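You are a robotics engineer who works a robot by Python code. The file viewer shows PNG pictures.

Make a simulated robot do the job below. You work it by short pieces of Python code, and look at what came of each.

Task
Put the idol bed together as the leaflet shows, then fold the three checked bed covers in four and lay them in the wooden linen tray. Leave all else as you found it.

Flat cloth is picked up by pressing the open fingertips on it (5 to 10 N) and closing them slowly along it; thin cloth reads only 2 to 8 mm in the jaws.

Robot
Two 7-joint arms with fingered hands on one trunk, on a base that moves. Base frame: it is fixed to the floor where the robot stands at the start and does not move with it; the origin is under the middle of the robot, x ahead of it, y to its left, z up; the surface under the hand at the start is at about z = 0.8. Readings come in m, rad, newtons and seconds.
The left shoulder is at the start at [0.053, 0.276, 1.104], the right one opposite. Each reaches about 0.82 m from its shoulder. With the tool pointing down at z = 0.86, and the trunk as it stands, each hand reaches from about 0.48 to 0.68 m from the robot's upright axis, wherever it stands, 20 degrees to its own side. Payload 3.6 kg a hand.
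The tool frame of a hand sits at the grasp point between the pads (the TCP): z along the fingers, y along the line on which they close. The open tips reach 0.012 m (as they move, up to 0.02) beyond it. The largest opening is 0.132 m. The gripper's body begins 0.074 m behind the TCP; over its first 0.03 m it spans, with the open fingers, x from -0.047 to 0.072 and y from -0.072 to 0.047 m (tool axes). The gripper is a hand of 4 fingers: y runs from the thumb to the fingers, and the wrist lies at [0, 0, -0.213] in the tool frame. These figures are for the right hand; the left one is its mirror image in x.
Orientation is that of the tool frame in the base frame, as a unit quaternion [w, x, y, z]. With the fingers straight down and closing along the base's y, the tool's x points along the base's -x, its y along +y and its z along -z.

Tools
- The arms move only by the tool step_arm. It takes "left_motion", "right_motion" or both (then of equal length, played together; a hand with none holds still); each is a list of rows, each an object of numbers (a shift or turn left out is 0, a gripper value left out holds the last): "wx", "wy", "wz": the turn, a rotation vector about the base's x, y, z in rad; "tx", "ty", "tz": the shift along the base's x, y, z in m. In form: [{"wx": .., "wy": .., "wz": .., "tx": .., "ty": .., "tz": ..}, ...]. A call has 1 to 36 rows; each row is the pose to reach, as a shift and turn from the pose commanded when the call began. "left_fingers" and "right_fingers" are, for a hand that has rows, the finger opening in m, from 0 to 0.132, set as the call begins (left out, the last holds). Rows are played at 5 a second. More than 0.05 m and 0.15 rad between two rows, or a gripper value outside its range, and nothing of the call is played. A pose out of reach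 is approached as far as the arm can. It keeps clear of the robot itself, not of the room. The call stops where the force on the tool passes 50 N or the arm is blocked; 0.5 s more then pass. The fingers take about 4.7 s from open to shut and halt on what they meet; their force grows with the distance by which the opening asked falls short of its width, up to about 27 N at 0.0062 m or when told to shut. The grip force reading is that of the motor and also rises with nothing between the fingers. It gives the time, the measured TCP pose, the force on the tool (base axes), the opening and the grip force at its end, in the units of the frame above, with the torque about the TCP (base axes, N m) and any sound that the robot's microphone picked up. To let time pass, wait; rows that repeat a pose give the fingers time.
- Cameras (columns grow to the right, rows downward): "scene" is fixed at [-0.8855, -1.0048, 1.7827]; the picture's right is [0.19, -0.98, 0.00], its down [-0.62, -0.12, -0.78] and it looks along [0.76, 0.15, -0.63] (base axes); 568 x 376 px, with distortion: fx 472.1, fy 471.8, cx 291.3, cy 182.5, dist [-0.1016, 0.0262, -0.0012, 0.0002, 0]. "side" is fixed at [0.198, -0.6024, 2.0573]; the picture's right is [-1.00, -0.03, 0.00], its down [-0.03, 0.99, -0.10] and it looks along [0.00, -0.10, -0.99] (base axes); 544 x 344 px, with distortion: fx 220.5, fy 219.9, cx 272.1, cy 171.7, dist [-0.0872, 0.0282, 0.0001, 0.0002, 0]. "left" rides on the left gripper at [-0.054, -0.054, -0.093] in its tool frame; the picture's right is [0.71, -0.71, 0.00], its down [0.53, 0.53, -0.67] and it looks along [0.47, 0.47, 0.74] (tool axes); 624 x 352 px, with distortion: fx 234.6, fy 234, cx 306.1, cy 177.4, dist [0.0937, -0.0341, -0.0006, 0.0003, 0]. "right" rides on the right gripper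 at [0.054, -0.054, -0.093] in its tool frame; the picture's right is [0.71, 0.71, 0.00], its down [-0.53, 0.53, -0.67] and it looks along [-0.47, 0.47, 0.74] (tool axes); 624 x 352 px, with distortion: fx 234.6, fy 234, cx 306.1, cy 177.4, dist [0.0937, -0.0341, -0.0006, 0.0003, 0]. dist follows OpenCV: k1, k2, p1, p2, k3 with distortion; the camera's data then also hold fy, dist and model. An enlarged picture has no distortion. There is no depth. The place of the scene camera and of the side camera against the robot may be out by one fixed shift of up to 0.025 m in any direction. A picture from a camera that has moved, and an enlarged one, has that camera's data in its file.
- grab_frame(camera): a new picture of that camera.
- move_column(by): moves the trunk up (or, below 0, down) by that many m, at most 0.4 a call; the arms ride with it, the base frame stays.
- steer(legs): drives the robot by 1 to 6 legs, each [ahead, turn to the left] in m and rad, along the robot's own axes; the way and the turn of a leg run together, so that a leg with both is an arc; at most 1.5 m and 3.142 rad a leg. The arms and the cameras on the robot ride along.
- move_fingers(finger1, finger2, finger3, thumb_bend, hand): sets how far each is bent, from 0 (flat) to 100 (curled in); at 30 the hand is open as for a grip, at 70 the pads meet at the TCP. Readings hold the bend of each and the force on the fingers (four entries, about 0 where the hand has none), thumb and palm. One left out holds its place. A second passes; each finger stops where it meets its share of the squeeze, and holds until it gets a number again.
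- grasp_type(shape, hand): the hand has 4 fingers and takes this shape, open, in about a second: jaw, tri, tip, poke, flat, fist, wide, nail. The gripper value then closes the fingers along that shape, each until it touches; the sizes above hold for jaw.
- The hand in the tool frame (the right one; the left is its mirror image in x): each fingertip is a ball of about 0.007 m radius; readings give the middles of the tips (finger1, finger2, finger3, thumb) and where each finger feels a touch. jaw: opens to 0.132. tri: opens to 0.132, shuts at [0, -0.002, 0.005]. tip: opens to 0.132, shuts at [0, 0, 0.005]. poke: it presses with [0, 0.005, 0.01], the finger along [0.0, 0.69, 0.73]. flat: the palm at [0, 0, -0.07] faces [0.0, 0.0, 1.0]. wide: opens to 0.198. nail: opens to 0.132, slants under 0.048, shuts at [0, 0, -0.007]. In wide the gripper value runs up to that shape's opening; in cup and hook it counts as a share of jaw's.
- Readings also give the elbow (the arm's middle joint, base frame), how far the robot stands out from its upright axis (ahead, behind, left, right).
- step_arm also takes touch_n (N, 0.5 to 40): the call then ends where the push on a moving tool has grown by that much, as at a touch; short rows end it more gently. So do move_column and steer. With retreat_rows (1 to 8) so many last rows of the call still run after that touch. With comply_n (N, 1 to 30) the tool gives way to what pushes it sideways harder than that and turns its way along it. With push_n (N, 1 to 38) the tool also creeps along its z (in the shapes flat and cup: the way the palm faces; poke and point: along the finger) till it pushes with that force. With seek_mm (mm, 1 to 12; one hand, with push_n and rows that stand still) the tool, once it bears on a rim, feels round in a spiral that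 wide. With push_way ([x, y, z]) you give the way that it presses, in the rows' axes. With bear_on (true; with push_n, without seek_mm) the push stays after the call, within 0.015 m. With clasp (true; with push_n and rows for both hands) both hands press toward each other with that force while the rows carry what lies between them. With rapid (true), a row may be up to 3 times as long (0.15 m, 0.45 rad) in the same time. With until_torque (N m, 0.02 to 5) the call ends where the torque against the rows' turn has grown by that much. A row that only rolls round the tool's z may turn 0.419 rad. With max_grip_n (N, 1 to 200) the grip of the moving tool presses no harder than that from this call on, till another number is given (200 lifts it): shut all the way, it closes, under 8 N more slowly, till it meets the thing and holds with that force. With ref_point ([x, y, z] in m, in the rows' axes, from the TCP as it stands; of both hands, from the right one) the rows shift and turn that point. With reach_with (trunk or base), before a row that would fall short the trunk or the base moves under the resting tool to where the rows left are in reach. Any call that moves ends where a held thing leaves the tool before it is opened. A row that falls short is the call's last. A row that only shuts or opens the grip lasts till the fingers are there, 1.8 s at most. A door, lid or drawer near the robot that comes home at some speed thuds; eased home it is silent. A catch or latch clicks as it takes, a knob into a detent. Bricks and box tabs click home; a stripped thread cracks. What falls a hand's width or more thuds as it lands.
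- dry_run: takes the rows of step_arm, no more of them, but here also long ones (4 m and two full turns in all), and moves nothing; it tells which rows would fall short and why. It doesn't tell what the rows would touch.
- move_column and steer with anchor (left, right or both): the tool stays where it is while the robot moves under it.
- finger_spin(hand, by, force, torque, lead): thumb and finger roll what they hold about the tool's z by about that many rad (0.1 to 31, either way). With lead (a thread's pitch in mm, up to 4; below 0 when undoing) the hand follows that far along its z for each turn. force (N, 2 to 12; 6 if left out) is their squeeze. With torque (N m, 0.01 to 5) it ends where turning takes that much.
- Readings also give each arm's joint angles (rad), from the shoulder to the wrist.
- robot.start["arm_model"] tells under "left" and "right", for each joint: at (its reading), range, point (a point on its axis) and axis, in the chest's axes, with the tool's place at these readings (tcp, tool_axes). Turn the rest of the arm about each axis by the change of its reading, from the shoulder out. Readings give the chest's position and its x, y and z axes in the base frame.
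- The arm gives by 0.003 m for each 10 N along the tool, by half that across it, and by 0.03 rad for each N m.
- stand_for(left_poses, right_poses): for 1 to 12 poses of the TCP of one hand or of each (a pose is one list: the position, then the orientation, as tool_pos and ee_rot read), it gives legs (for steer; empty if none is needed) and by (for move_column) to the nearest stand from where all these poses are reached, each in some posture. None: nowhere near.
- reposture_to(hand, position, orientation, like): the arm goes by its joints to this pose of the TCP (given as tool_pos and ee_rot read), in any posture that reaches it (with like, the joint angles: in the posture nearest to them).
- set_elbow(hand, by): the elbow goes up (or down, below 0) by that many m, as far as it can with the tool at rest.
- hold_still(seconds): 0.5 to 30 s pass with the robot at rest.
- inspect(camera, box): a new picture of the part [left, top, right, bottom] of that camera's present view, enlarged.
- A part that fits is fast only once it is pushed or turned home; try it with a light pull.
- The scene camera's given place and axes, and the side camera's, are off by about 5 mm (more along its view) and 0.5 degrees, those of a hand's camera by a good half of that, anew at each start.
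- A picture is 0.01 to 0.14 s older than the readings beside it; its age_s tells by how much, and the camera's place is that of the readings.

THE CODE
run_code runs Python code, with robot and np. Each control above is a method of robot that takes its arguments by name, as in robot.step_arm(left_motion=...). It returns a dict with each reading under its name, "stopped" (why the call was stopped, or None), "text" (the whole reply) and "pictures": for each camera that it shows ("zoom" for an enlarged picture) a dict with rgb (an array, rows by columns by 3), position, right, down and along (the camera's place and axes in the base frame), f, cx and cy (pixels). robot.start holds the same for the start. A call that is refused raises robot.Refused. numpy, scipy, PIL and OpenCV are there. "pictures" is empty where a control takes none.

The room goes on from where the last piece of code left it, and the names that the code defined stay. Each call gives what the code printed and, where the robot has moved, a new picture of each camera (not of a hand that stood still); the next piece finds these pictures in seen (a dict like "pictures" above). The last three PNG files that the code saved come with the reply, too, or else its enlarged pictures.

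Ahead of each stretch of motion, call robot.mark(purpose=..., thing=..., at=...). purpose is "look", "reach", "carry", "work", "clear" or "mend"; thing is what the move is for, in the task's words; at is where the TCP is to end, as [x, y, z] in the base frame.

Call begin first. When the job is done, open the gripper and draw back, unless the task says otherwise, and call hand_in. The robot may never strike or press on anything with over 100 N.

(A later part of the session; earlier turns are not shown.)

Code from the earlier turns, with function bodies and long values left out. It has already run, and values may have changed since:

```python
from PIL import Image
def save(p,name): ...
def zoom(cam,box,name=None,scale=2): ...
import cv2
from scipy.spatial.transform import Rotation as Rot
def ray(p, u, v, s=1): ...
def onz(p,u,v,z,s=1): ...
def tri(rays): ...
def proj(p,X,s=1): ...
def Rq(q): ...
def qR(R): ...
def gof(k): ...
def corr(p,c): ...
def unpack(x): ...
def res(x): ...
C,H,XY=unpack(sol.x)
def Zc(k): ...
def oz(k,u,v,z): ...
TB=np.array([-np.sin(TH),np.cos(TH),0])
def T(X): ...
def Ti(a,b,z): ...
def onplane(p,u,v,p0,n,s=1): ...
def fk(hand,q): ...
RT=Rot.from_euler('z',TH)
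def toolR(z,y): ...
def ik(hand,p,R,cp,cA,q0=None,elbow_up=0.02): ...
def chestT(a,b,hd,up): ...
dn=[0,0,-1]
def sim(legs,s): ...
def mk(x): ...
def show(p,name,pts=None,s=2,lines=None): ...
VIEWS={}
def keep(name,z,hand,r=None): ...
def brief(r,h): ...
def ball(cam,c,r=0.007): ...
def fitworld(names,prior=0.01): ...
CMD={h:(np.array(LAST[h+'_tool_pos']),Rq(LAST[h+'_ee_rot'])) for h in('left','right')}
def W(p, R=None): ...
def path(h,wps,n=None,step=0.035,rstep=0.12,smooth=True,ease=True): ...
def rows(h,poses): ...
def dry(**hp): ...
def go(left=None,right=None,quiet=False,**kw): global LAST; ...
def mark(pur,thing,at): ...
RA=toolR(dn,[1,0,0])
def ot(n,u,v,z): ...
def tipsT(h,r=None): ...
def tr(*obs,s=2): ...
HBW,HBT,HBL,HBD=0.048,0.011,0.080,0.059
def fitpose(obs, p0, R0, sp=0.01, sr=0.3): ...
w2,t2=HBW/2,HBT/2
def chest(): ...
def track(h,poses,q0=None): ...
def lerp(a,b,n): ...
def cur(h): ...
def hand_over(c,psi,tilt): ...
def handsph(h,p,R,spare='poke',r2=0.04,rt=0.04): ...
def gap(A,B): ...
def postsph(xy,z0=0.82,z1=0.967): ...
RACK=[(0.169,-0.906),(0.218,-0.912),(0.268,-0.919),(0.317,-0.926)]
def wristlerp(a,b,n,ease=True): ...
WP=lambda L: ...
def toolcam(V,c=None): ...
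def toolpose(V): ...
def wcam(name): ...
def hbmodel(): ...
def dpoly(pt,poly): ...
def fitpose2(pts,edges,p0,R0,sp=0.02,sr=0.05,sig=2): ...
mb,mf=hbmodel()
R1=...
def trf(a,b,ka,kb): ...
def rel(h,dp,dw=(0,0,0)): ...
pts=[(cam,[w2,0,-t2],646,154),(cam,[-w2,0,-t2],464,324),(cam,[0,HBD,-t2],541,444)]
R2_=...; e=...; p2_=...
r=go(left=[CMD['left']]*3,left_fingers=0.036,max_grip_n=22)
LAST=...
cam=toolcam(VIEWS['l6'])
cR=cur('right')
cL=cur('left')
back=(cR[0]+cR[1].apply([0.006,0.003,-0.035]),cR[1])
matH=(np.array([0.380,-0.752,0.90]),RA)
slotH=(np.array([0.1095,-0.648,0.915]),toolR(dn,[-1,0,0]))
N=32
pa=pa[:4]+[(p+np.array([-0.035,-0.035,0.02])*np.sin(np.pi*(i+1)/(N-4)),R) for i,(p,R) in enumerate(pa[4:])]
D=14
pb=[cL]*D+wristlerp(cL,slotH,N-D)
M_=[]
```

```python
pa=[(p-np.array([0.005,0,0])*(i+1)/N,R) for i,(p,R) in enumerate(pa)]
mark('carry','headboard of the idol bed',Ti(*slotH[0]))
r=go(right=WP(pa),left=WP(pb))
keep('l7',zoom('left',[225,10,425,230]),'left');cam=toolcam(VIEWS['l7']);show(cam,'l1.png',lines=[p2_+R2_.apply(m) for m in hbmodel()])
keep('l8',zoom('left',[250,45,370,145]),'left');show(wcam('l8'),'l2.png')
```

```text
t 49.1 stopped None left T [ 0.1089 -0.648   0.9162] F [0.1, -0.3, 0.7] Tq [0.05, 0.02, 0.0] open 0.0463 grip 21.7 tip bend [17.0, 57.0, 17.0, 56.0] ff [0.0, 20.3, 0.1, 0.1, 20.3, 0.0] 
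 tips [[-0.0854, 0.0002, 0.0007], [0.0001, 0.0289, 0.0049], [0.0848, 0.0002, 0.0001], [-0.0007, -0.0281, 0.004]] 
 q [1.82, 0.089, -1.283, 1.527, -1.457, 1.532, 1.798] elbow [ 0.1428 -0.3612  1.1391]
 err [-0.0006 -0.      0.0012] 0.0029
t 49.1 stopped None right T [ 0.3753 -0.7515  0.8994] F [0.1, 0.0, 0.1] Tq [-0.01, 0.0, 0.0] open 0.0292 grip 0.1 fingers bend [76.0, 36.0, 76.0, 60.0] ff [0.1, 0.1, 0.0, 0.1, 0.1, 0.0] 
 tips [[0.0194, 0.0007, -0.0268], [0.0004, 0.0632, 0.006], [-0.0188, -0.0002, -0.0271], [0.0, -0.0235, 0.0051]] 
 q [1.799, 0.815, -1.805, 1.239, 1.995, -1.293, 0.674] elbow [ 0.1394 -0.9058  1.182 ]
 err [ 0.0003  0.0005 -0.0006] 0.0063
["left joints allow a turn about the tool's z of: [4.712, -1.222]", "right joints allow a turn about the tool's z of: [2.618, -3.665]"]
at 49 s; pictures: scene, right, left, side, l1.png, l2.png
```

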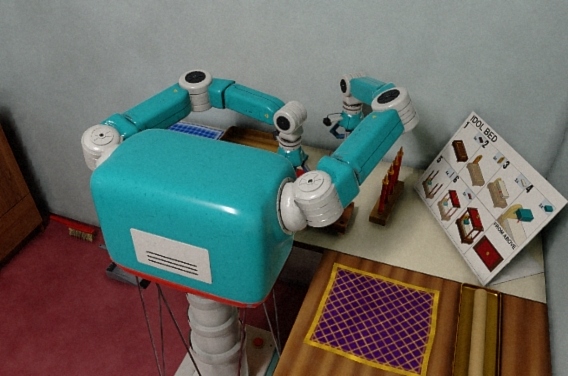

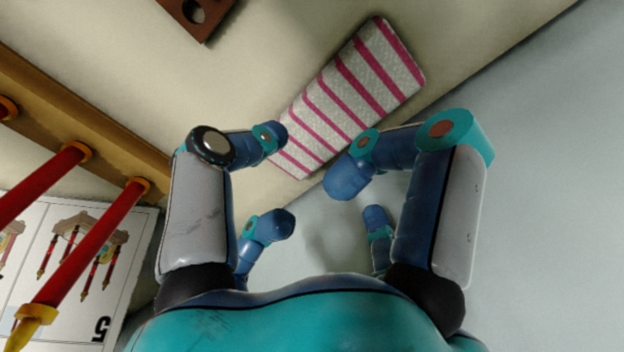

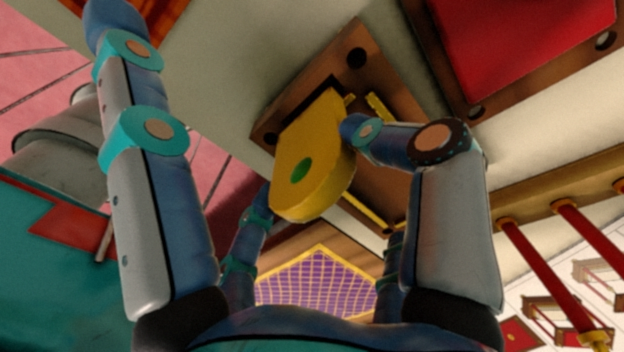

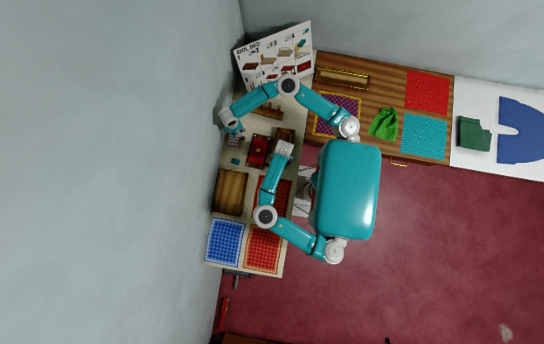

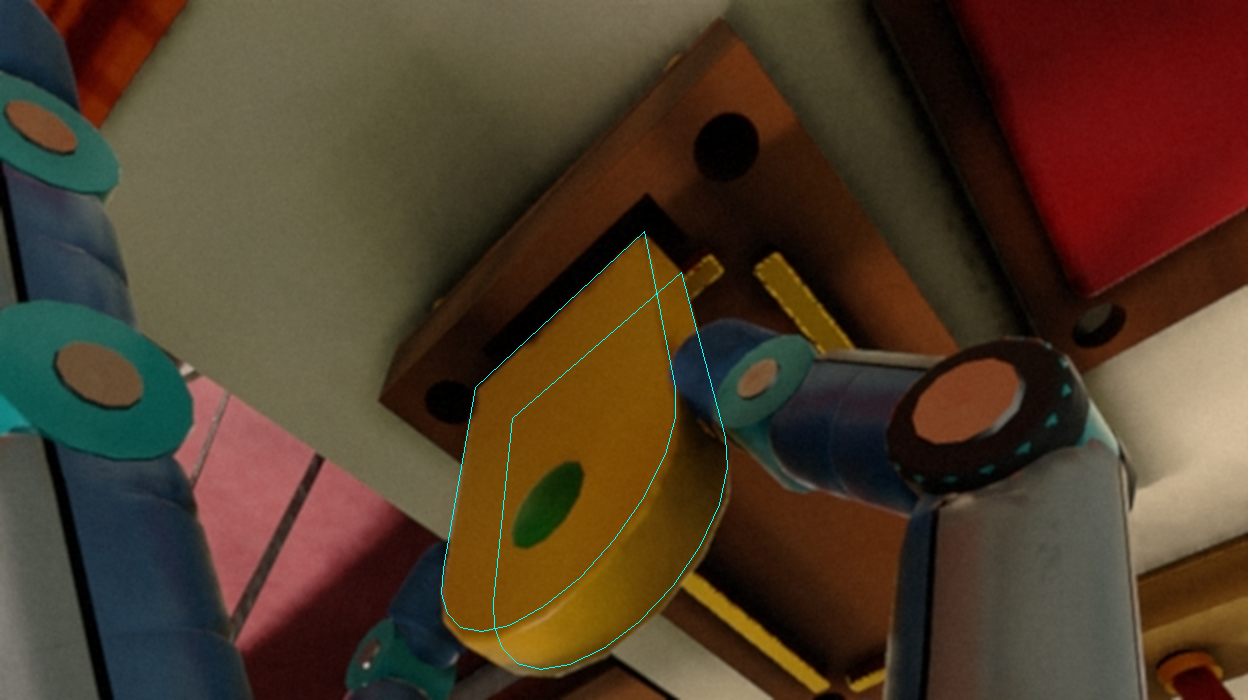

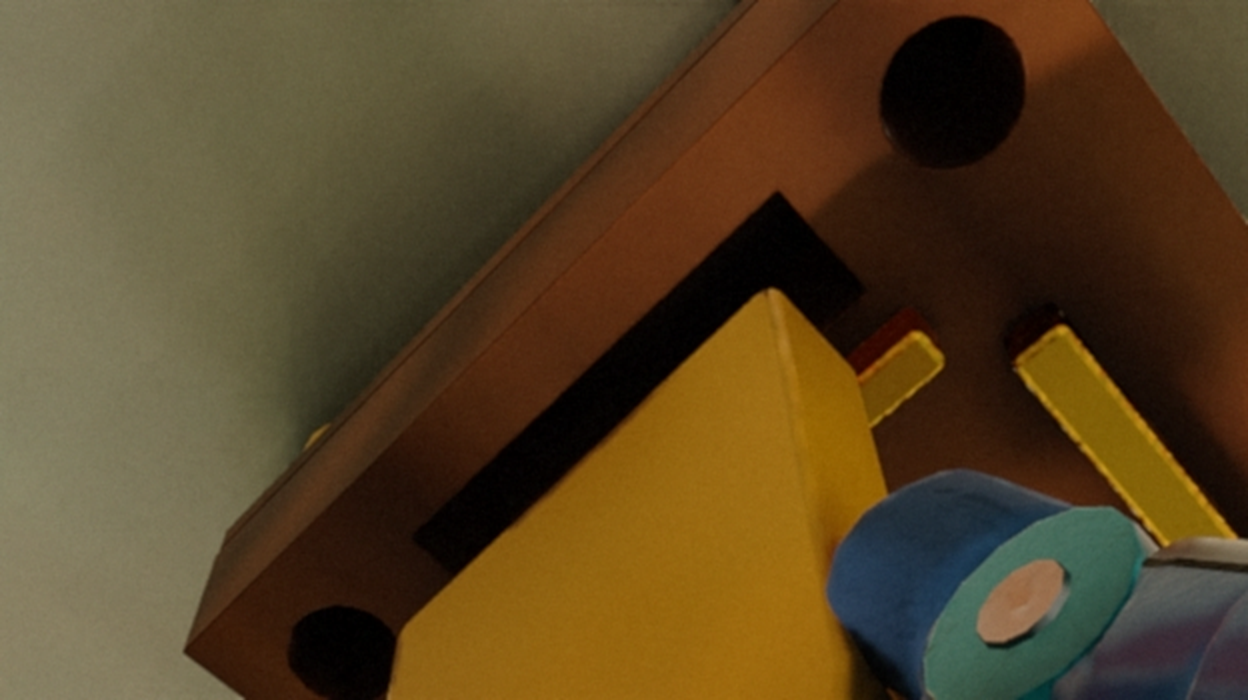

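```python
for z in(0.839,0.841,0.843):
    a=ot('l8',952,92,z);b=ot('l8',343,654,z);s1=ot('l8',779,191,z);s2=ot('l8',865,289,z);s3=ot('l8',414,538,z)
    print(z,'holes',a,b,np.linalg.norm(a-b).round(4),'slot',s1,s2,s3,np.linalg.norm(s1-s2).round(4),np.linalg.norm(s1-s3).round(4))
print('tri HW',tr(('l8',952,92),('l2',732,55),('l5',378,81)),'HN',tr(('l8',343,654),('l2',960,381),('l5',356,254)),'slot',tr(('l8',779,191),('l2',765,150)))
cam=toolcam(VIEWS['l7']);c8=toolcam(VIEWS['l8'])
pts=[(c8,[w2,0,-t2],771,286),(c8,[-w2,0,-t2],399,630),(cam,[0,HBD,-t2],548,504)]
p3,R3,e=fitpose2(pts,[(c8,[[w2,0,-t2],[w2,0,t2]],[(815,327),(850,364)]),(c8,[[w2,0,-t2],[w2,0.05,-t2]],[(790,400),(810,540)]),(c8,[[w2,0,t2],[w2,0.05,t2]],[(870,420),(886,485)]),(c8,[[w2,0,-t2],[-w2,0,-t2]],[(650,395),(500,535)]),(cam,mb,[(600,570),(515,635),(465,640),(443,610),(452,500)]),(cam,mf,[(731,485),(700,565),(660,618),(600,664),(550,677)])],p2_,R2_)
print(p3,R3.as_matrix(),np.round(e,1))
pl,Rl=toolpose(VIEWS['l8'])
print('board corners',[T(pl+Rl.apply(p3+R3.apply(m))) for m in([w2,0,-t2],[w2,0,t2],[-w2,0,-t2],[0,0,0])]);print((RT.inv()*Rl*R3).as_matrix())
```

```text
0.839 holes [ 0.1529 -0.6477  0.839 ] [ 0.0669 -0.647   0.839 ] 0.086 slot [ 0.136  -0.6432  0.839 ] [ 0.136  -0.6562  0.839 ] [ 0.0839 -0.6429  0.839 ] 0.013 0.0521
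0.841 holes [ 0.153  -0.6471  0.841 ] [ 0.0681 -0.6463  0.841 ] 0.085 slot [ 0.1363 -0.6426  0.841 ] [ 0.1363 -0.6555  0.841 ] [ 0.0848 -0.6423  0.841 ] 0.0129 0.0515
0.843 holes [ 0.1531 -0.6464  0.843 ] [ 0.0692 -0.6456  0.843 ] 0.0839 slot [ 0.1367 -0.642   0.843 ] [ 0.1366 -0.6547  0.843 ] [ 0.0858 -0.6417  0.843 ] 0.0127 0.0509
tri HW (array([ 0.1536, -0.6465,  0.8473]), np.float64(0.00187)) HN (array([ 0.0721, -0.6456,  0.8482]), np.float64(0.00172)) slot (array([ 0.1367, -0.6414,  0.8456]), np.float64(0.00039))
[-0.0003 -0.0002  0.0533] [[-0.0028 -0.0059  1.    ]
 [-1.      0.0038 -0.0028]
 [-0.0037 -1.     -0.0059]] [ 0.3 -4.   0.4 -0.3 -1.7  6.3 -1.3 -1.7  2.7  8.1 -3.1 -2.7  0.3  0.5 -1.2  0.9  1.4  0.2 -4.7 -5.1 -3.7 -3.6 -0.5  3. ]
board corners [array([ 0.1345, -0.6411,  0.8629]), array([ 0.1346, -0.6521,  0.8629]), array([ 0.0865, -0.6413,  0.8626]), array([ 0.1106, -0.6467,  0.8628])]
[[ 1.     -0.0059  0.0048]
 [ 0.0048  0.003  -1.    ]
 [ 0.0059  1.      0.003 ]]
at 49 s; pictures: none, as the robot has not moved
```

```python
def adj(h,dp,dw=(0,0,0),ref=(0,0,0)):
    # shift (table axes) and turn (deg, table axes) about a tool-frame point
    p,R=CMD[h];c=p+R.apply(ref);R2=Rot.from_rotvec(RT.apply(np.radians(dw)))*R
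    return c+RT.apply(dp)-R2.apply(ref),R2
mark('work','headboard into the slot of the bed',Ti(0.11,-0.649,0.878))
r=go(left=path('left',[adj('left',[0.0009,-0.001,-0.0135],[0.15,0.3,-0.6],p3)],n=3))
keep('l9',zoom('left',[250,55,370,155]),'left');show(wcam('l9'),'l1.png')
```

```text
t 50.2 stopped None left T [ 0.1097 -0.6488  0.903 ] F [-0.4, -0.2, 0.4] Tq [0.02, -0.06, 0.01] open 0.0463 grip 22.2 tip bend [17.0, 57.0, 17.0, 56.0] ff [0.1, 20.3, 0.0, 0.0, 20.3, 0.0] 
 tips [[-0.0854, 0.0002, 0.0007], [0.0001, 0.0289, 0.0049], [0.0848, 0.0002, 0.0001], [-0.0007, -0.0281, 0.004]] 
 q [1.798, 0.08, -1.302, 1.52, -1.473, 1.513, 1.78] elbow [ 0.1439 -0.3619  1.131 ]
 err [-0.001   0.0003  0.0015] 0.0064
["left joints allow a turn about the tool's z of: [4.712, -1.222]"]
at 50 s; pictures: scene, left, side, l1.png
```

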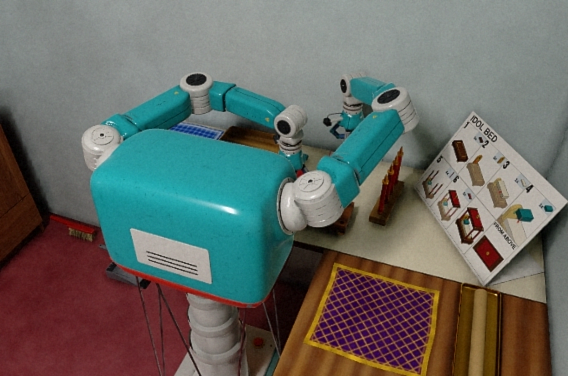

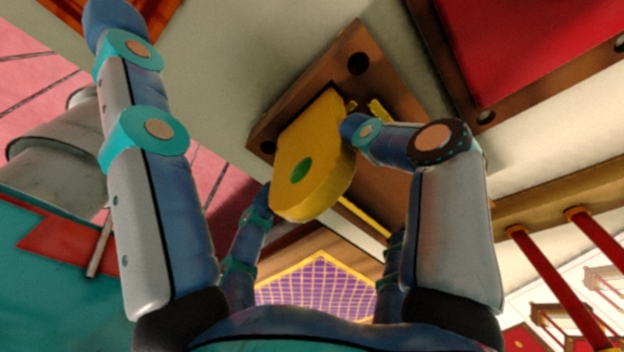

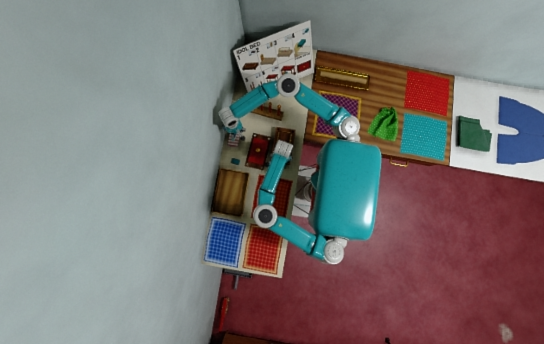

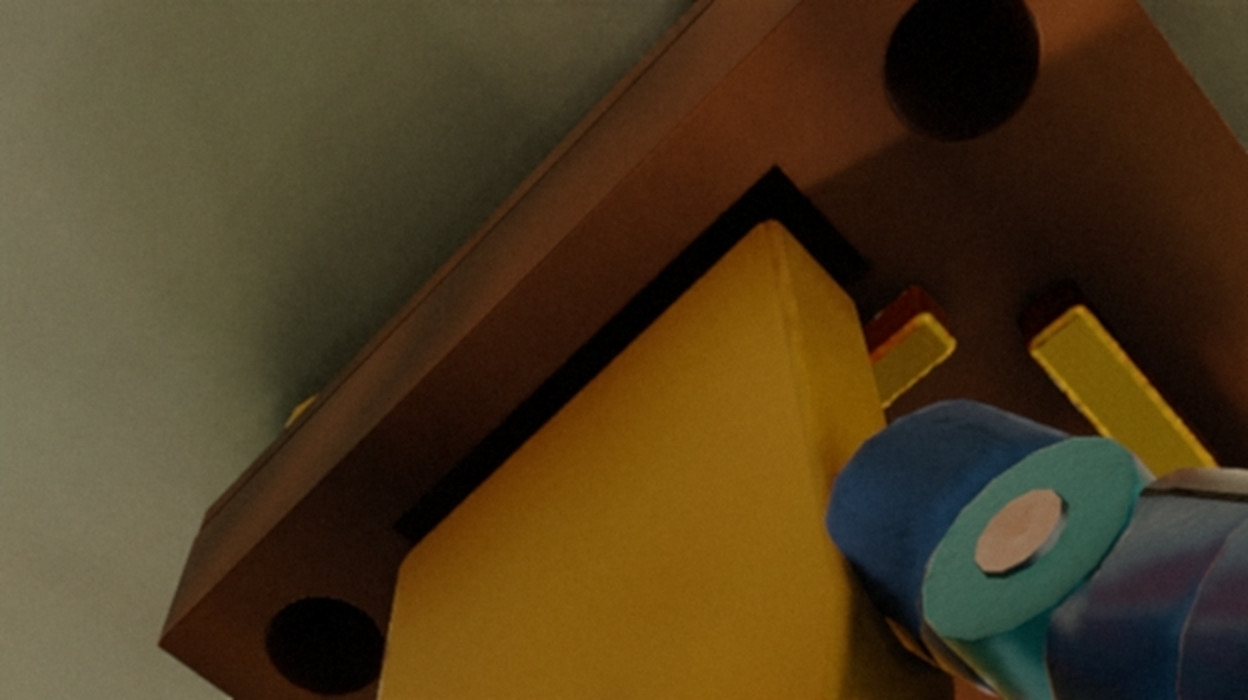

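```python
print(tr(('l8',779,191),('l9',776,166)),tr(('l8',414,538),('l9',394,526)),tr(('l8',343,654),('l9',326,645)))
for z in(0.842,0.844):
    print(z,ot('l9',776,166,z),ot('l9',869,269,z),ot('l9',394,526,z))
pl,Rl=toolpose(VIEWS['l9']);cs=[T(pl+Rl.apply(p3+R3.apply(m))) for m in([w2,0,-t2],[w2,0,t2],[-w2,0,-t2])];print(cs)
zb=cs[0][2];print(ot('l9',771,216,zb),ot('l9',852,298,zb),ot('l9',399,567,zb))
```

```text
(array([ 0.1363, -0.6428,  0.8406]), np.float64(5e-05)) (array([ 0.0843, -0.6426,  0.8399]), np.float64(5e-05)) (array([ 0.0664, -0.6474,  0.838 ]), np.float64(0.00014))
0.842 [ 0.1366 -0.6424  0.842 ] [ 0.1364 -0.6553  0.842 ] [ 0.0854 -0.6419  0.842 ]
0.844 [ 0.137  -0.6417  0.844 ] [ 0.1368 -0.6545  0.844 ] [ 0.0865 -0.6412  0.844 ]
[array([ 0.1351, -0.6426,  0.8495]), array([ 0.135 , -0.6536,  0.8495]), array([ 0.0871, -0.6423,  0.8496])]
[ 0.1349 -0.6428  0.8495] [ 0.1352 -0.6532  0.8495] [ 0.0862 -0.6428  0.8495]
at 50 s; pictures: none, as the robot has not moved
```

```python
r=go(left=path('left',[adj('left',[0.0002,-0.0006,-0.004]),adj('left',[0.0002,-0.0006,-0.036])],step=0.004,ease=False),touch_n=6)
keep('l10',zoom('left',[225,30,425,230]),'left');show(wcam('l10'),'l1.png')
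```

```text
t 51.3 stopped stopped in row 3 (left hand): the force on the tool changed by as much as was asked; the commanded pose now lies on the row's line, as far along as the tool got left T [ 0.1093 -0.65    0.9007] F [0.7, -0.4, 1.5] Tq [0.02, -0.02, 0.0] open 0.0464 grip 21.6 tip bend [17.0, 57.0, 17.0, 56.0] ff [0.1, 20.8, 0.0, 0.0, 21.3, 0.0] 
 tips [[-0.0854, 0.0002, 0.0007], [0.0001, 0.0289, 0.0049], [0.0848, 0.0002, 0.0001], [-0.0007, -0.0281, 0.004]] 
 q [1.794, 0.077, -1.307, 1.517, -1.477, 1.508, 1.78] elbow [ 0.143  -0.3631  1.1299]
 err [-0.0015 -0.0003  0.0352] 0.0064
["left joints allow a turn about the tool's z of: [4.712, -1.222]", "stopped in row 3 (left hand): the force on the tool changed by as much as was asked; the commanded pose now lies on the row's line, as far along as the tool got"]
at 51 s; pictures: scene, side, l1.png
```

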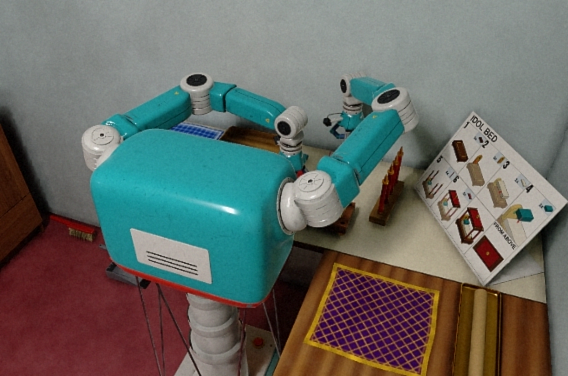

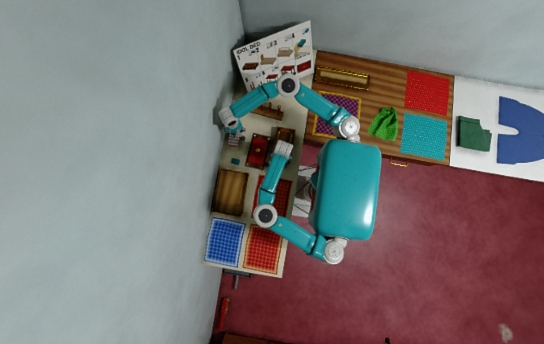

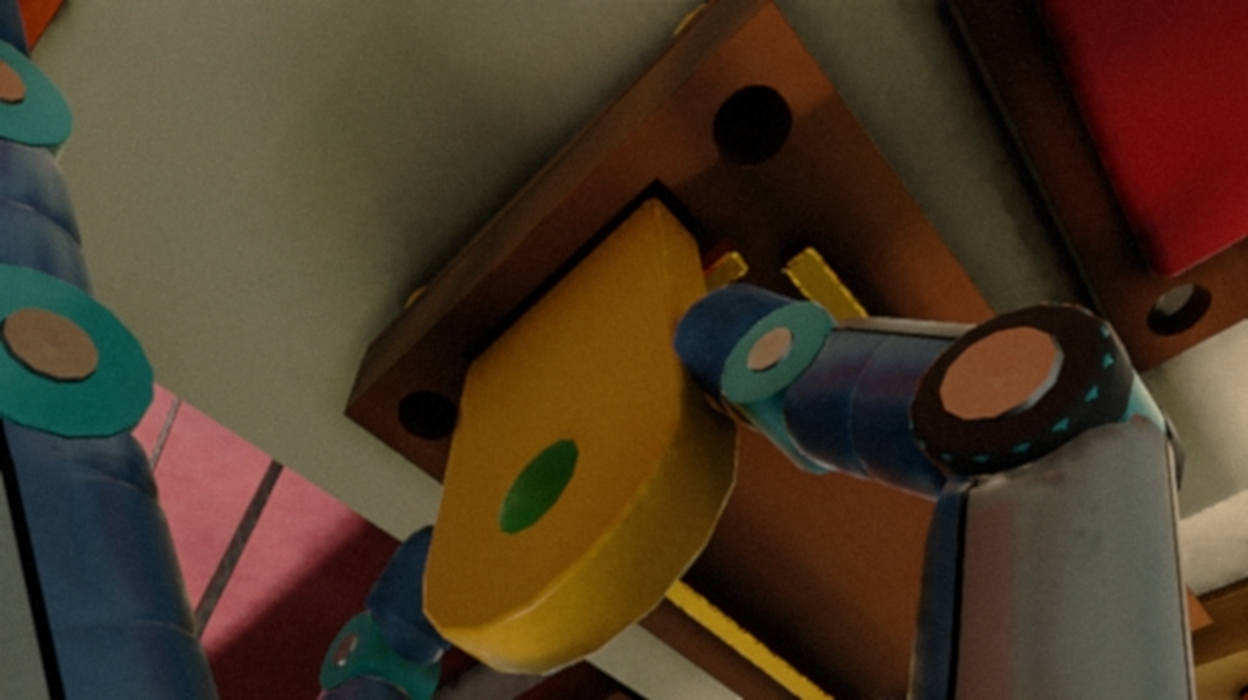

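```python
keep('l11',zoom('left',[262,68,366,140]),'left');c=toolcam(VIEWS['l11']);show(c,'l1.png')
z=VIEWS['l11']['pic']['rgb'].astype(float);im=Image.fromarray((255*(z/255)**0.55).astype('uint8'));im.resize((im.width*2,im.height*2),Image.LANCZOS).save('l1.png')
print(proj(toolcam(VIEWS['l10']),p3+R3.apply([[0,HBD,-t2],[w2,0,-t2],[-w2,0,-t2]]),2))
```

```text
[[539.1058 492.5392]
 [646.5418 190.0409]
 [462.0212 362.5505]]
at 51 s; pictures: l1.png
```

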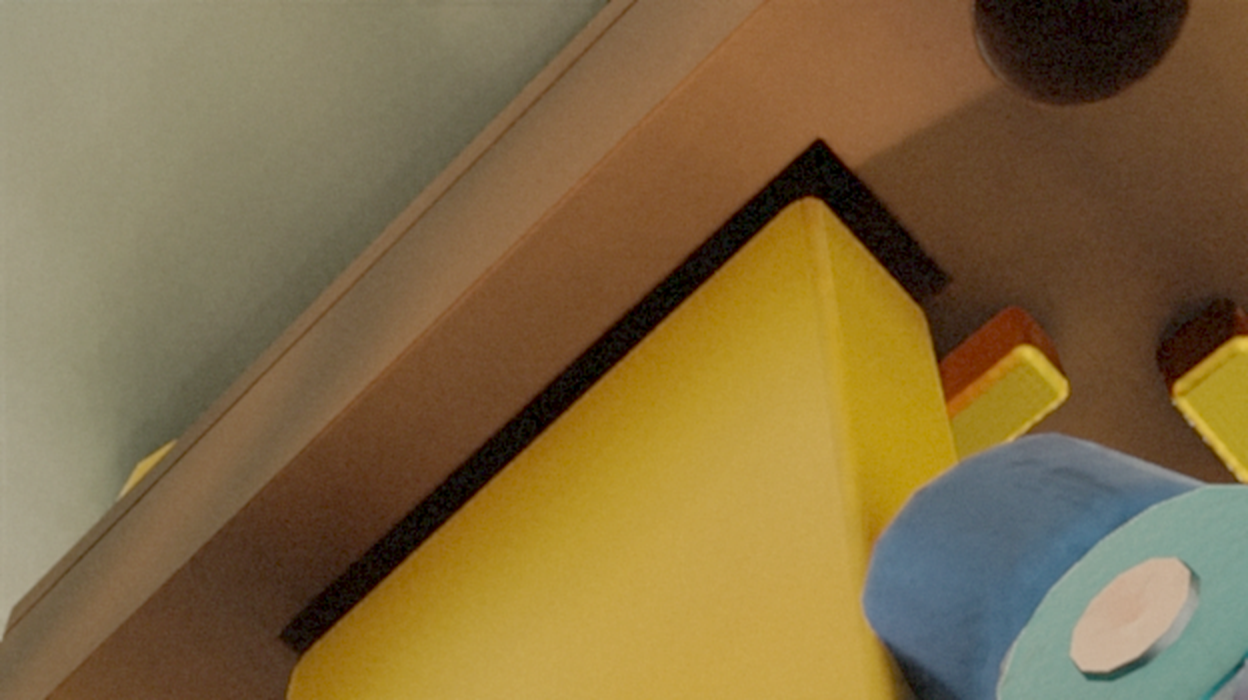

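```python
z=0.843
S1,S2,S3=ot('l11',820,138,z),ot('l11',950,281,z),ot('l11',277,636,z)
B1,B2,B3=ot('l11',811,192,z),ot('l11',926,313,z),ot('l11',292,662,z)
print(S1,S2,S3);print(B1,B2,B3)
print('shift a',(S1[0]+S3[0]-B1[0]-B3[0])/2,'b',(S1[1]+S2[1]-B1[1]-B2[1])/2,'w',B1[0]-B3[0],'t',B1[1]-B2[1])
```

```text
[ 0.1368 -0.6449  0.843 ] [ 0.1367 -0.6578  0.843 ] [ 0.0857 -0.6441  0.843 ]
[ 0.1342 -0.6471  0.843 ] [ 0.1342 -0.6584  0.843 ] [ 0.0848 -0.6463  0.843 ]
shift a 0.0017608095627763207 b 0.001368463424967492 w 0.04937335241990258 t 0.01134865438279331
at 51 s; pictures: none, as the robot has not moved
```

```python
print(T(CMD['left'][0]))
a1=adj('left',[0.0012,0.0008,0.0008]);a2=adj('left',[0.0024,0.0013,0.0003]);a3=adj('left',[0.0024,0.0013,-0.002])
pth=[a1,a2,a2,a3]+[adj('left',[0.0024,0.0013,-0.002-0.004*k]) for k in range(1,8)]
r=go(left=pth,touch_n=6)
keep('l12',zoom('left',[225,30,425,230]),'left');show(wcam('l12'),'l1.png')
```

```text
[ 0.1093 -0.65    0.9007]
t 53.3 stopped stopped in row 7 (left hand): the force on the tool changed by as much as was asked; the commanded pose now lies on the row's line, as far along as the tool got left T [ 0.112  -0.649   0.8943] F [0.3, -0.1, 0.0] Tq [-0.02, 0.04, 0.01] open 0.0463 grip 22.5 tip bend [17.0, 57.0, 17.0, 56.0] ff [0.1, 20.3, 0.1, 0.0, 20.5, 0.0] 
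 tips [[-0.0854, 0.0002, 0.0007], [0.0001, 0.0289, 0.0049], [0.0848, 0.0002, 0.0001], [-0.0001, -0.028, 0.0044]] 
 q [1.784, 0.077, -1.318, 1.515, -1.485, 1.499, 1.775] elbow [ 0.1439 -0.3619  1.1259]
 err [ 0.0003 -0.0003  0.0236] 0.0055
["left joints allow a turn about the tool's z of: [4.712, -1.222]", "stopped in row 7 (left hand): the force on the tool changed by as much as was asked; the commanded pose now lies on the row's line, as far along as the tool got"]
at 53 s; pictures: scene, left, side, l1.png
```

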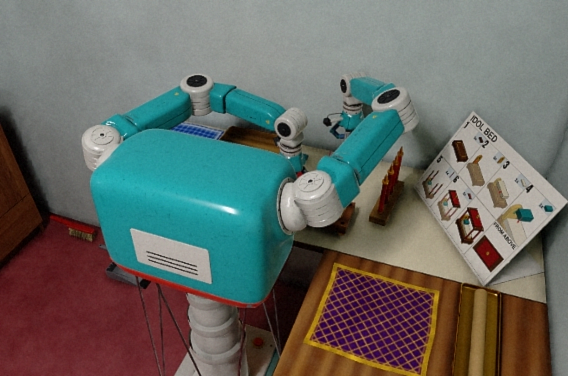

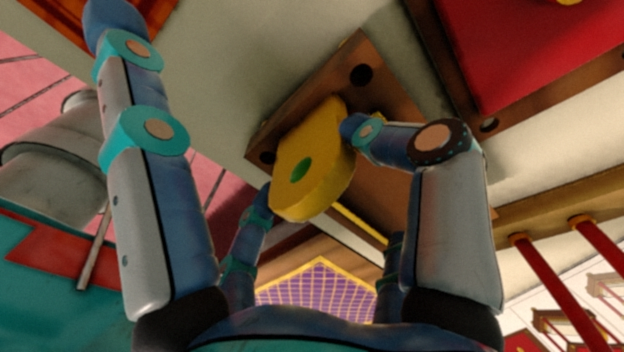

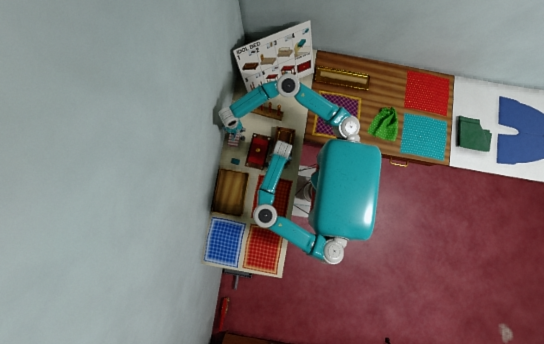

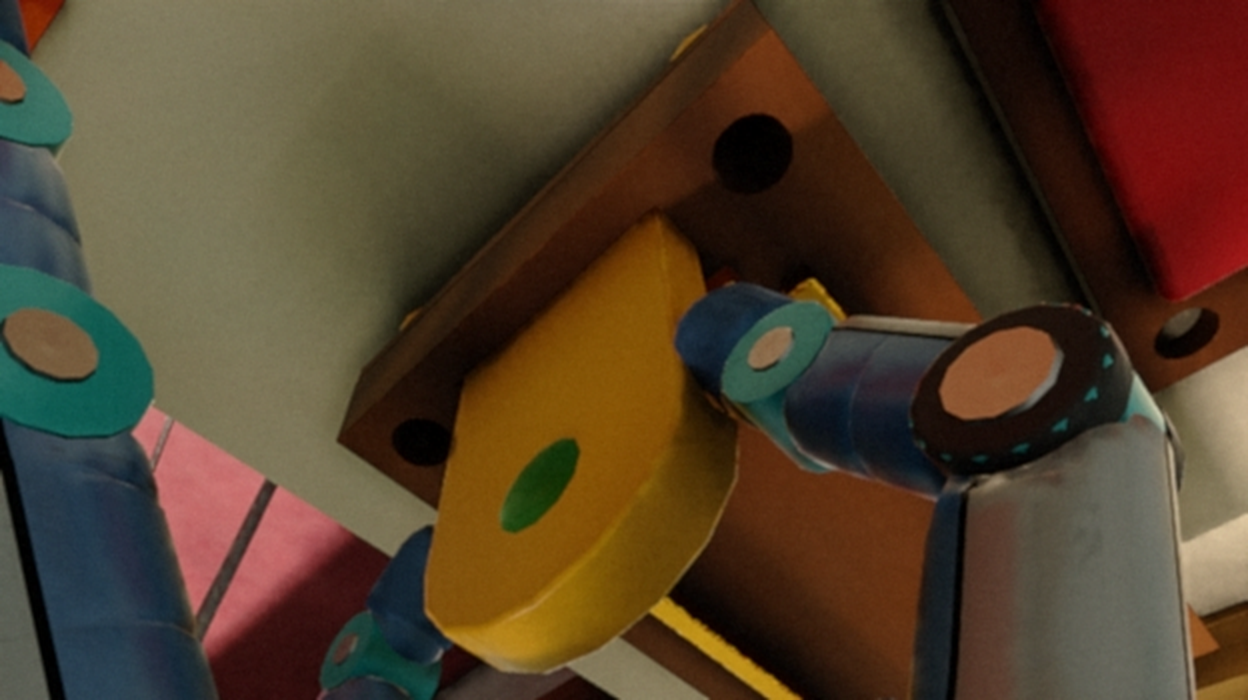

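```python
pth=[adj('left',[0,0,-0.003*k]) for k in range(1,10)]
r=go(left=pth,touch_n=25,max_grip_n=200)
keep('l13',zoom('left',[225,30,425,230]),'left');show(wcam('l13'),'l1.png');print(r.get('left_touch'))
```

```text
t 55.5 stopped None left T [ 0.1117 -0.6495  0.875 ] F [-1.6, -0.5, 16.3] Tq [0.04, -0.03, 0.01] open 0.0472 grip 27.5 tip bend [17.0, 57.0, 17.0, 56.0] ff [0.0, 29.2, 0.0, 0.0, 28.1, 0.0] 
 tips [[-0.0854, 0.0002, 0.0007], [0.0002, 0.0289, 0.0036], [0.0848, 0.0002, 0.0001], [-0.001, -0.0272, 0.0037]] 
 q [1.756, 0.063, -1.351, 1.506, -1.511, 1.471, 1.77] elbow [ 0.144  -0.3628  1.116 ]
 err [-0.0003 -0.0005  0.0077] 0.0029
["left joints allow a turn about the tool's z of: [4.712, -1.222]"]
[None, [0.0012, 0.0255, 0.0043], None, [0.0005, -0.0241, 0.0042]]
at 56 s; pictures: scene, left, side, l1.png
```

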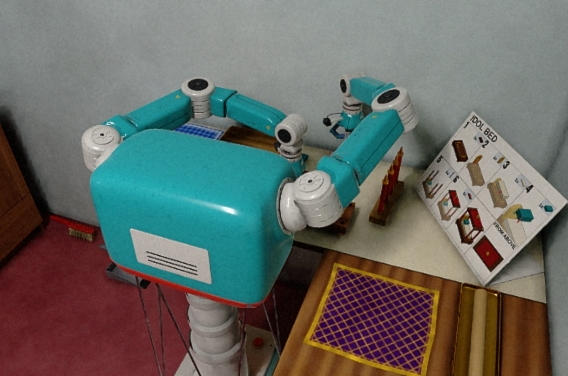

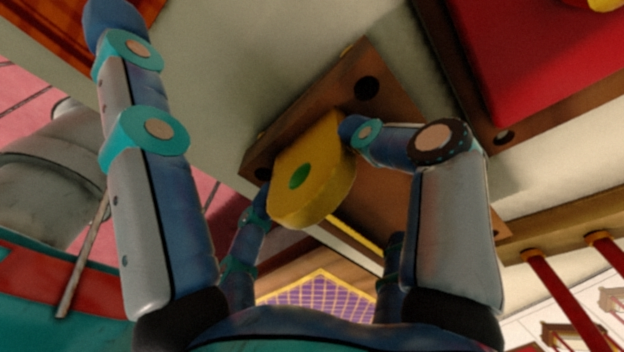

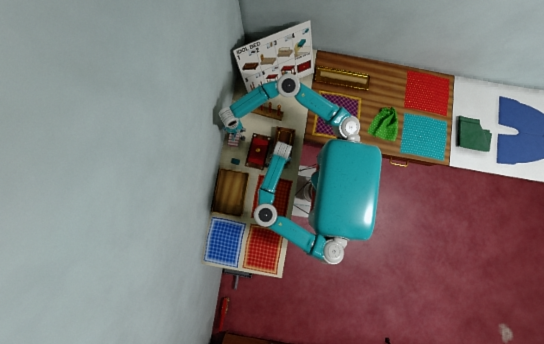

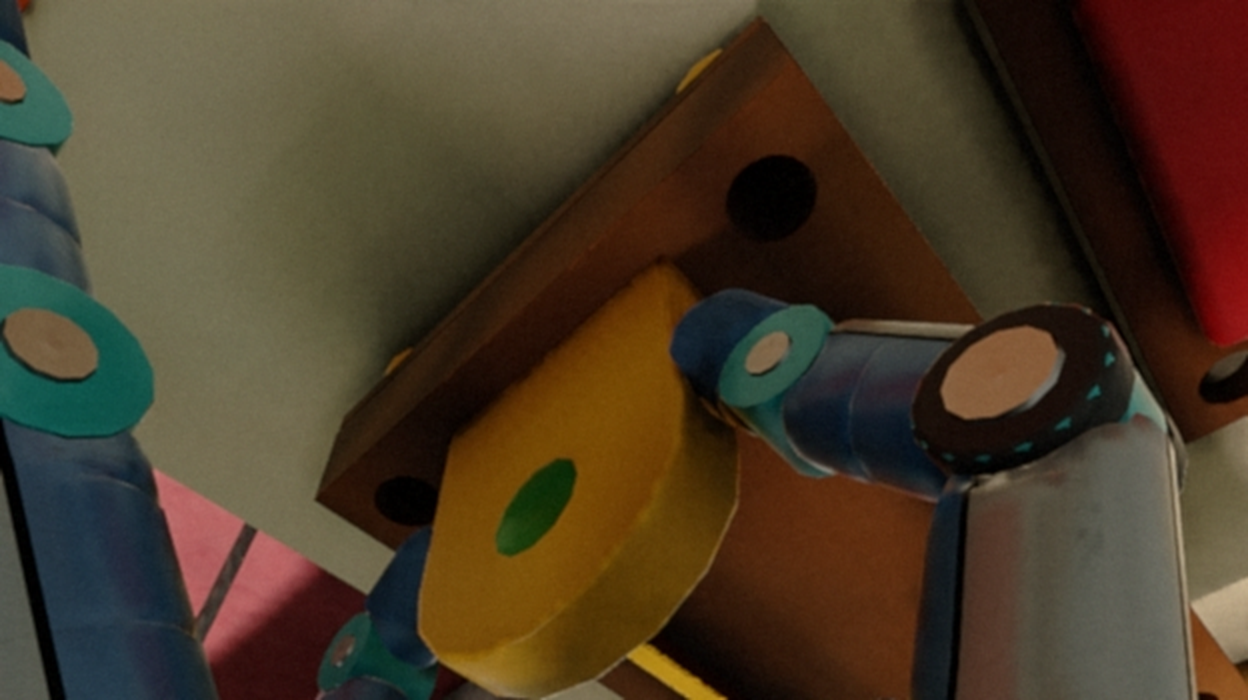

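```python
CMD['left']=pth[-1]
def go(left=None,right=None,quiet=False,**kw):
    global LAST
    hp={h:p for h,p in(('left',left),('right',right)) if p is not None}
    r=robot.step_arm(**{h+'_motion':rows(h,p) for h,p in hp.items()},**kw);LAST=r
    for h,p in hp.items():
        pm=np.array(r[h+'_tool_pos']);Rm=Rq(r[h+'_ee_rot'])
        e=pm-p[-1][0];er=(Rm*p[-1][1].inv()).magnitude()
        if r['stopped'] or 'push_n' in kw or 'comply_n' in kw or np.linalg.norm(e)>0.02 or er>0.08: CMD[h]=(pm,Rm if (er>0.02) else p[-1][1])
        else: CMD[h]=p[-1]
        if not quiet: brief(r,h);print(' err',RT.inv().apply(e),round(er,4))
    extra=[l for l in r['text'].split('\n') if not l.startswith(('left_','right_','t:','trunk','robot x','stands','chest','left joints','right joints'))]
    if extra and not quiet: print(extra)
    return r
def centroid(name,mask_fn,u,v,rad=60):
    im=VIEWS[name]['pic']['rgb'].astype(float);m=mask_fn(im).astype('uint8');n,lab,st,ce=cv2.connectedComponentsWithStats(m)
    c=[(np.hypot(ce[i][0]*2-u,ce[i][1]*2-v),i) for i in range(1,n) if st[i,4]>20];d,i=min(c);return (ce[i]+0.5)*2-0.5,st[i,4]
green=lambda im:(im[...,1]>im[...,0]*1.3)&(im[...,1]>im[...,2]*1.8)
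def dotheight(n,u,v,hu,hv):
    (du,dv),a=centroid(n,green,u,v);h=ot(n,hu,hv,0.843)
    o,d=ray(wcam(n),du,dv,2);X=T(onplane(wcam(n),du,dv,Ti(0,h[1]+0.0035,0),TB,2));return X,h
print(dotheight('l12',540,485,752,153),dotheight('l13',537,506,772,198))
r=go(left=[adj('left',[0,0,-0.002*k]) for k in(1,2,3)])
keep('l14',zoom('left',[225,30,425,230]),'left');show(wcam('l14'),'l1.png')
```

```text
(array([ 0.109 , -0.6459,  0.8917]), array([ 0.1534, -0.6494,  0.843 ])) (array([ 0.1089, -0.6458,  0.8775]), array([ 0.1535, -0.6493,  0.843 ]))
t 56.6 stopped None left T [ 0.1119 -0.6492  0.8689] F [-1.4, -0.6, 16.1] Tq [-0.01, 0.01, 0.01] open 0.0472 grip 26.9 tip bend [17.0, 57.0, 17.0, 56.0] ff [0.1, 29.2, 0.0, 0.0, 28.0, 0.0] 
 tips [[-0.0854, 0.0002, 0.0007], [0.0002, 0.0289, 0.0036], [0.0848, 0.0002, 0.0001], [-0.001, -0.0272, 0.0037]] 
 q [1.747, 0.058, -1.361, 1.504, -1.518, 1.464, 1.77] elbow [ 0.1441 -0.3629  1.1121]
 err [-0.0002 -0.0002  0.0076] 0.0036
at 57 s; pictures: scene, left, side, l1.png
```

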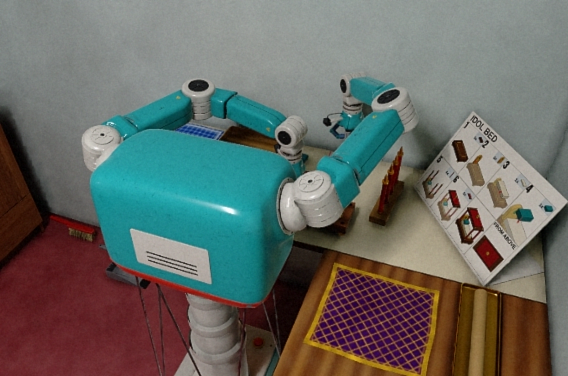

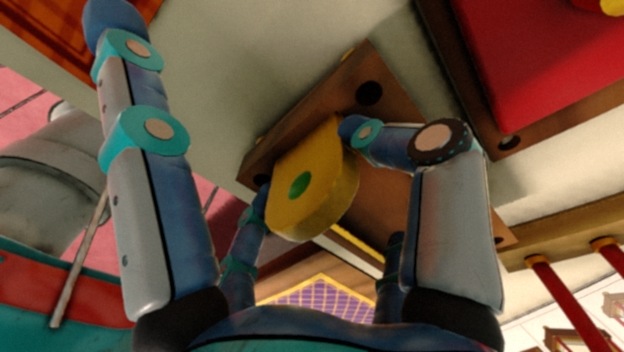

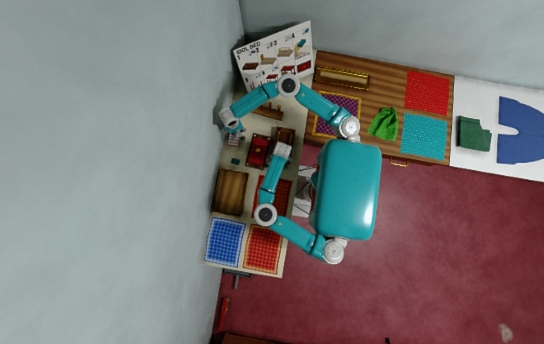

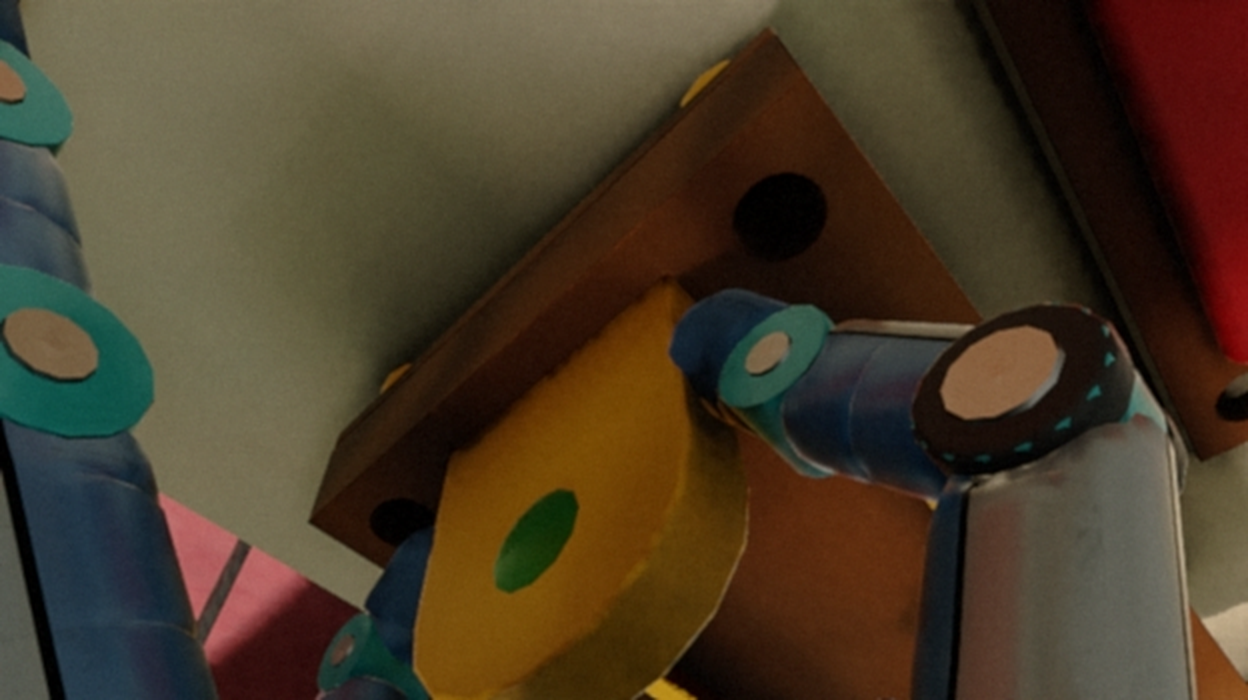

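```python
print(dotheight('l14',537,540,780,216))
for n in ('l10',): print(dotheight(n,539,486,752,124))
c=oz('s_bed',857,636,H['bed']);print(T(c))
for nm,(u,v) in dict(seam=(853,691),bot=(851,705)).items():
    o,d=ray(Zc('s_bed'),u,v,2);X,e=tri([(o,d),(c,np.array([0,0,1.]))]);print(nm,H['bed']-X[2],e)
c=oz('s_bed',169,463,H['bed'])
for nm,(u,v) in dict(seam=(171,522),bot=(171,535)).items():
    o,d=ray(Zc('s_bed'),u,v,2);X,e=tri([(o,d),(c,np.array([0,0,1.]))]);print(nm,H['bed']-X[2],e)
```

```text
(array([ 0.1093, -0.6457,  0.878 ]), array([ 0.1535, -0.6492,  0.843 ]))
(array([ 0.1078, -0.6458,  0.9002]), array([ 0.1535, -0.6493,  0.843 ]))
[ 0.0562 -0.8274  0.8375]
seam 0.02100437069001415 0.0002540379088116427
bot 0.026463359839859035 0.00018627747581564951
seam 0.022824011967870428 0.0001344811452648918
bot 0.02791443669745619 0.00010148935993162054
at 57 s; pictures: none, as the robot has not moved
```

```python
r=go(left=[adj('left',[0,0,d]) for d in(0.004,0.007,0.009,0.010,0.010,0.010)])
keep('l15',zoom('left',[225,30,425,230]),'left');show(wcam('l15'),'l1.png')
```

```text
t 57.8 stopped None left T [ 0.1129 -0.6485  0.8709] F [-0.1, 0.5, 0.3] Tq [-0.01, -0.01, -0.02] open 0.0466 grip 26.8 tip bend [17.0, 57.0, 17.0, 56.0] ff [0.0, 26.1, 0.1, 0.1, 25.9, 0.0] 
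 tips [[-0.0854, 0.0002, 0.0007], [0.0002, 0.0289, 0.0036], [0.0848, 0.0002, 0.0001], [-0.001, -0.0272, 0.0037]] 
 q [1.752, 0.059, -1.358, 1.504, -1.513, 1.471, 1.768] elbow [ 0.1441 -0.363   1.1141]
 err [ 0.0008  0.0005 -0.0004] 0.0045
at 58 s; pictures: scene, side, l1.png
```

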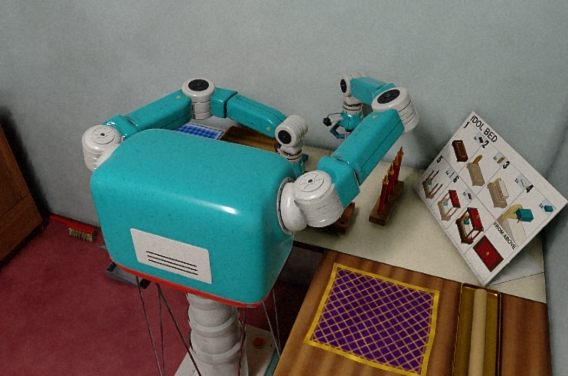

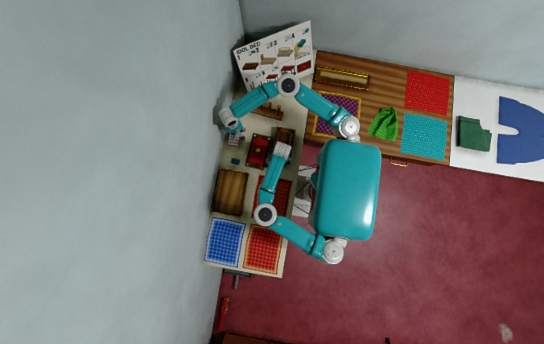

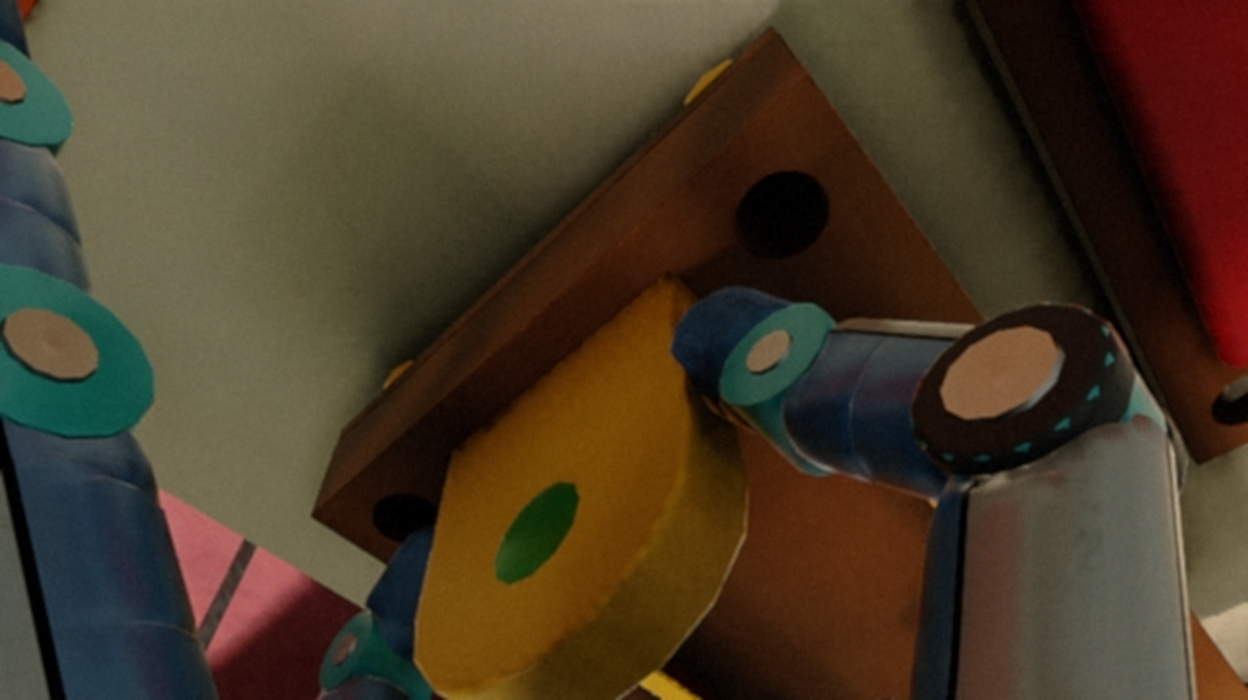

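```python
r=go(left=[adj('left',[0,0,d]) for d in(0.0015,0.0025,0.0025,0.0025)])
keep('l16',zoom('left',[225,30,425,230]),'left');show(wcam('l16'),'l1.png')
dark=lambda im:im.sum(2)<42
for n in('l14','l15','l16'): print(n,centroid(n,green,537,535)[0],centroid(n,dark,780,214),VIEWS[n]['p'])
```

```text
t 59.1 stopped None left T [ 0.1125 -0.6482  0.8735] F [0.0, 0.2, 0.2] Tq [0.05, 0.0, 0.0] open 0.0466 grip 27.4 tip bend [17.0, 57.0, 17.0, 56.0] ff [0.0, 25.9, 0.0, 0.0, 25.6, 0.0] 
 tips [[-0.0854, 0.0002, 0.0007], [0.0002, 0.0289, 0.0036], [0.0848, 0.0002, 0.0001], [-0.001, -0.0272, 0.0037]] 
 q [1.756, 0.063, -1.354, 1.508, -1.51, 1.475, 1.772] elbow [ 0.144  -0.3627  1.1159]
 err [ 0.0005  0.0008 -0.0003] 0.0051
l14 [535.9061 540.269 ] (array([769.0549, 233.2719]), np.int32(2267)) [ 0.1624 -0.8031  0.8689]
l15 [536.3354 532.5814] (array([771.4202, 235.9484]), np.int32(2469)) [ 0.1635 -0.8025  0.8709]
l16 [538.7441 533.2359] (array([780.6462, 213.4423]), np.int32(1628)) [ 0.1632 -0.8022  0.8735]
at 59 s; pictures: scene, side, l1.png
```

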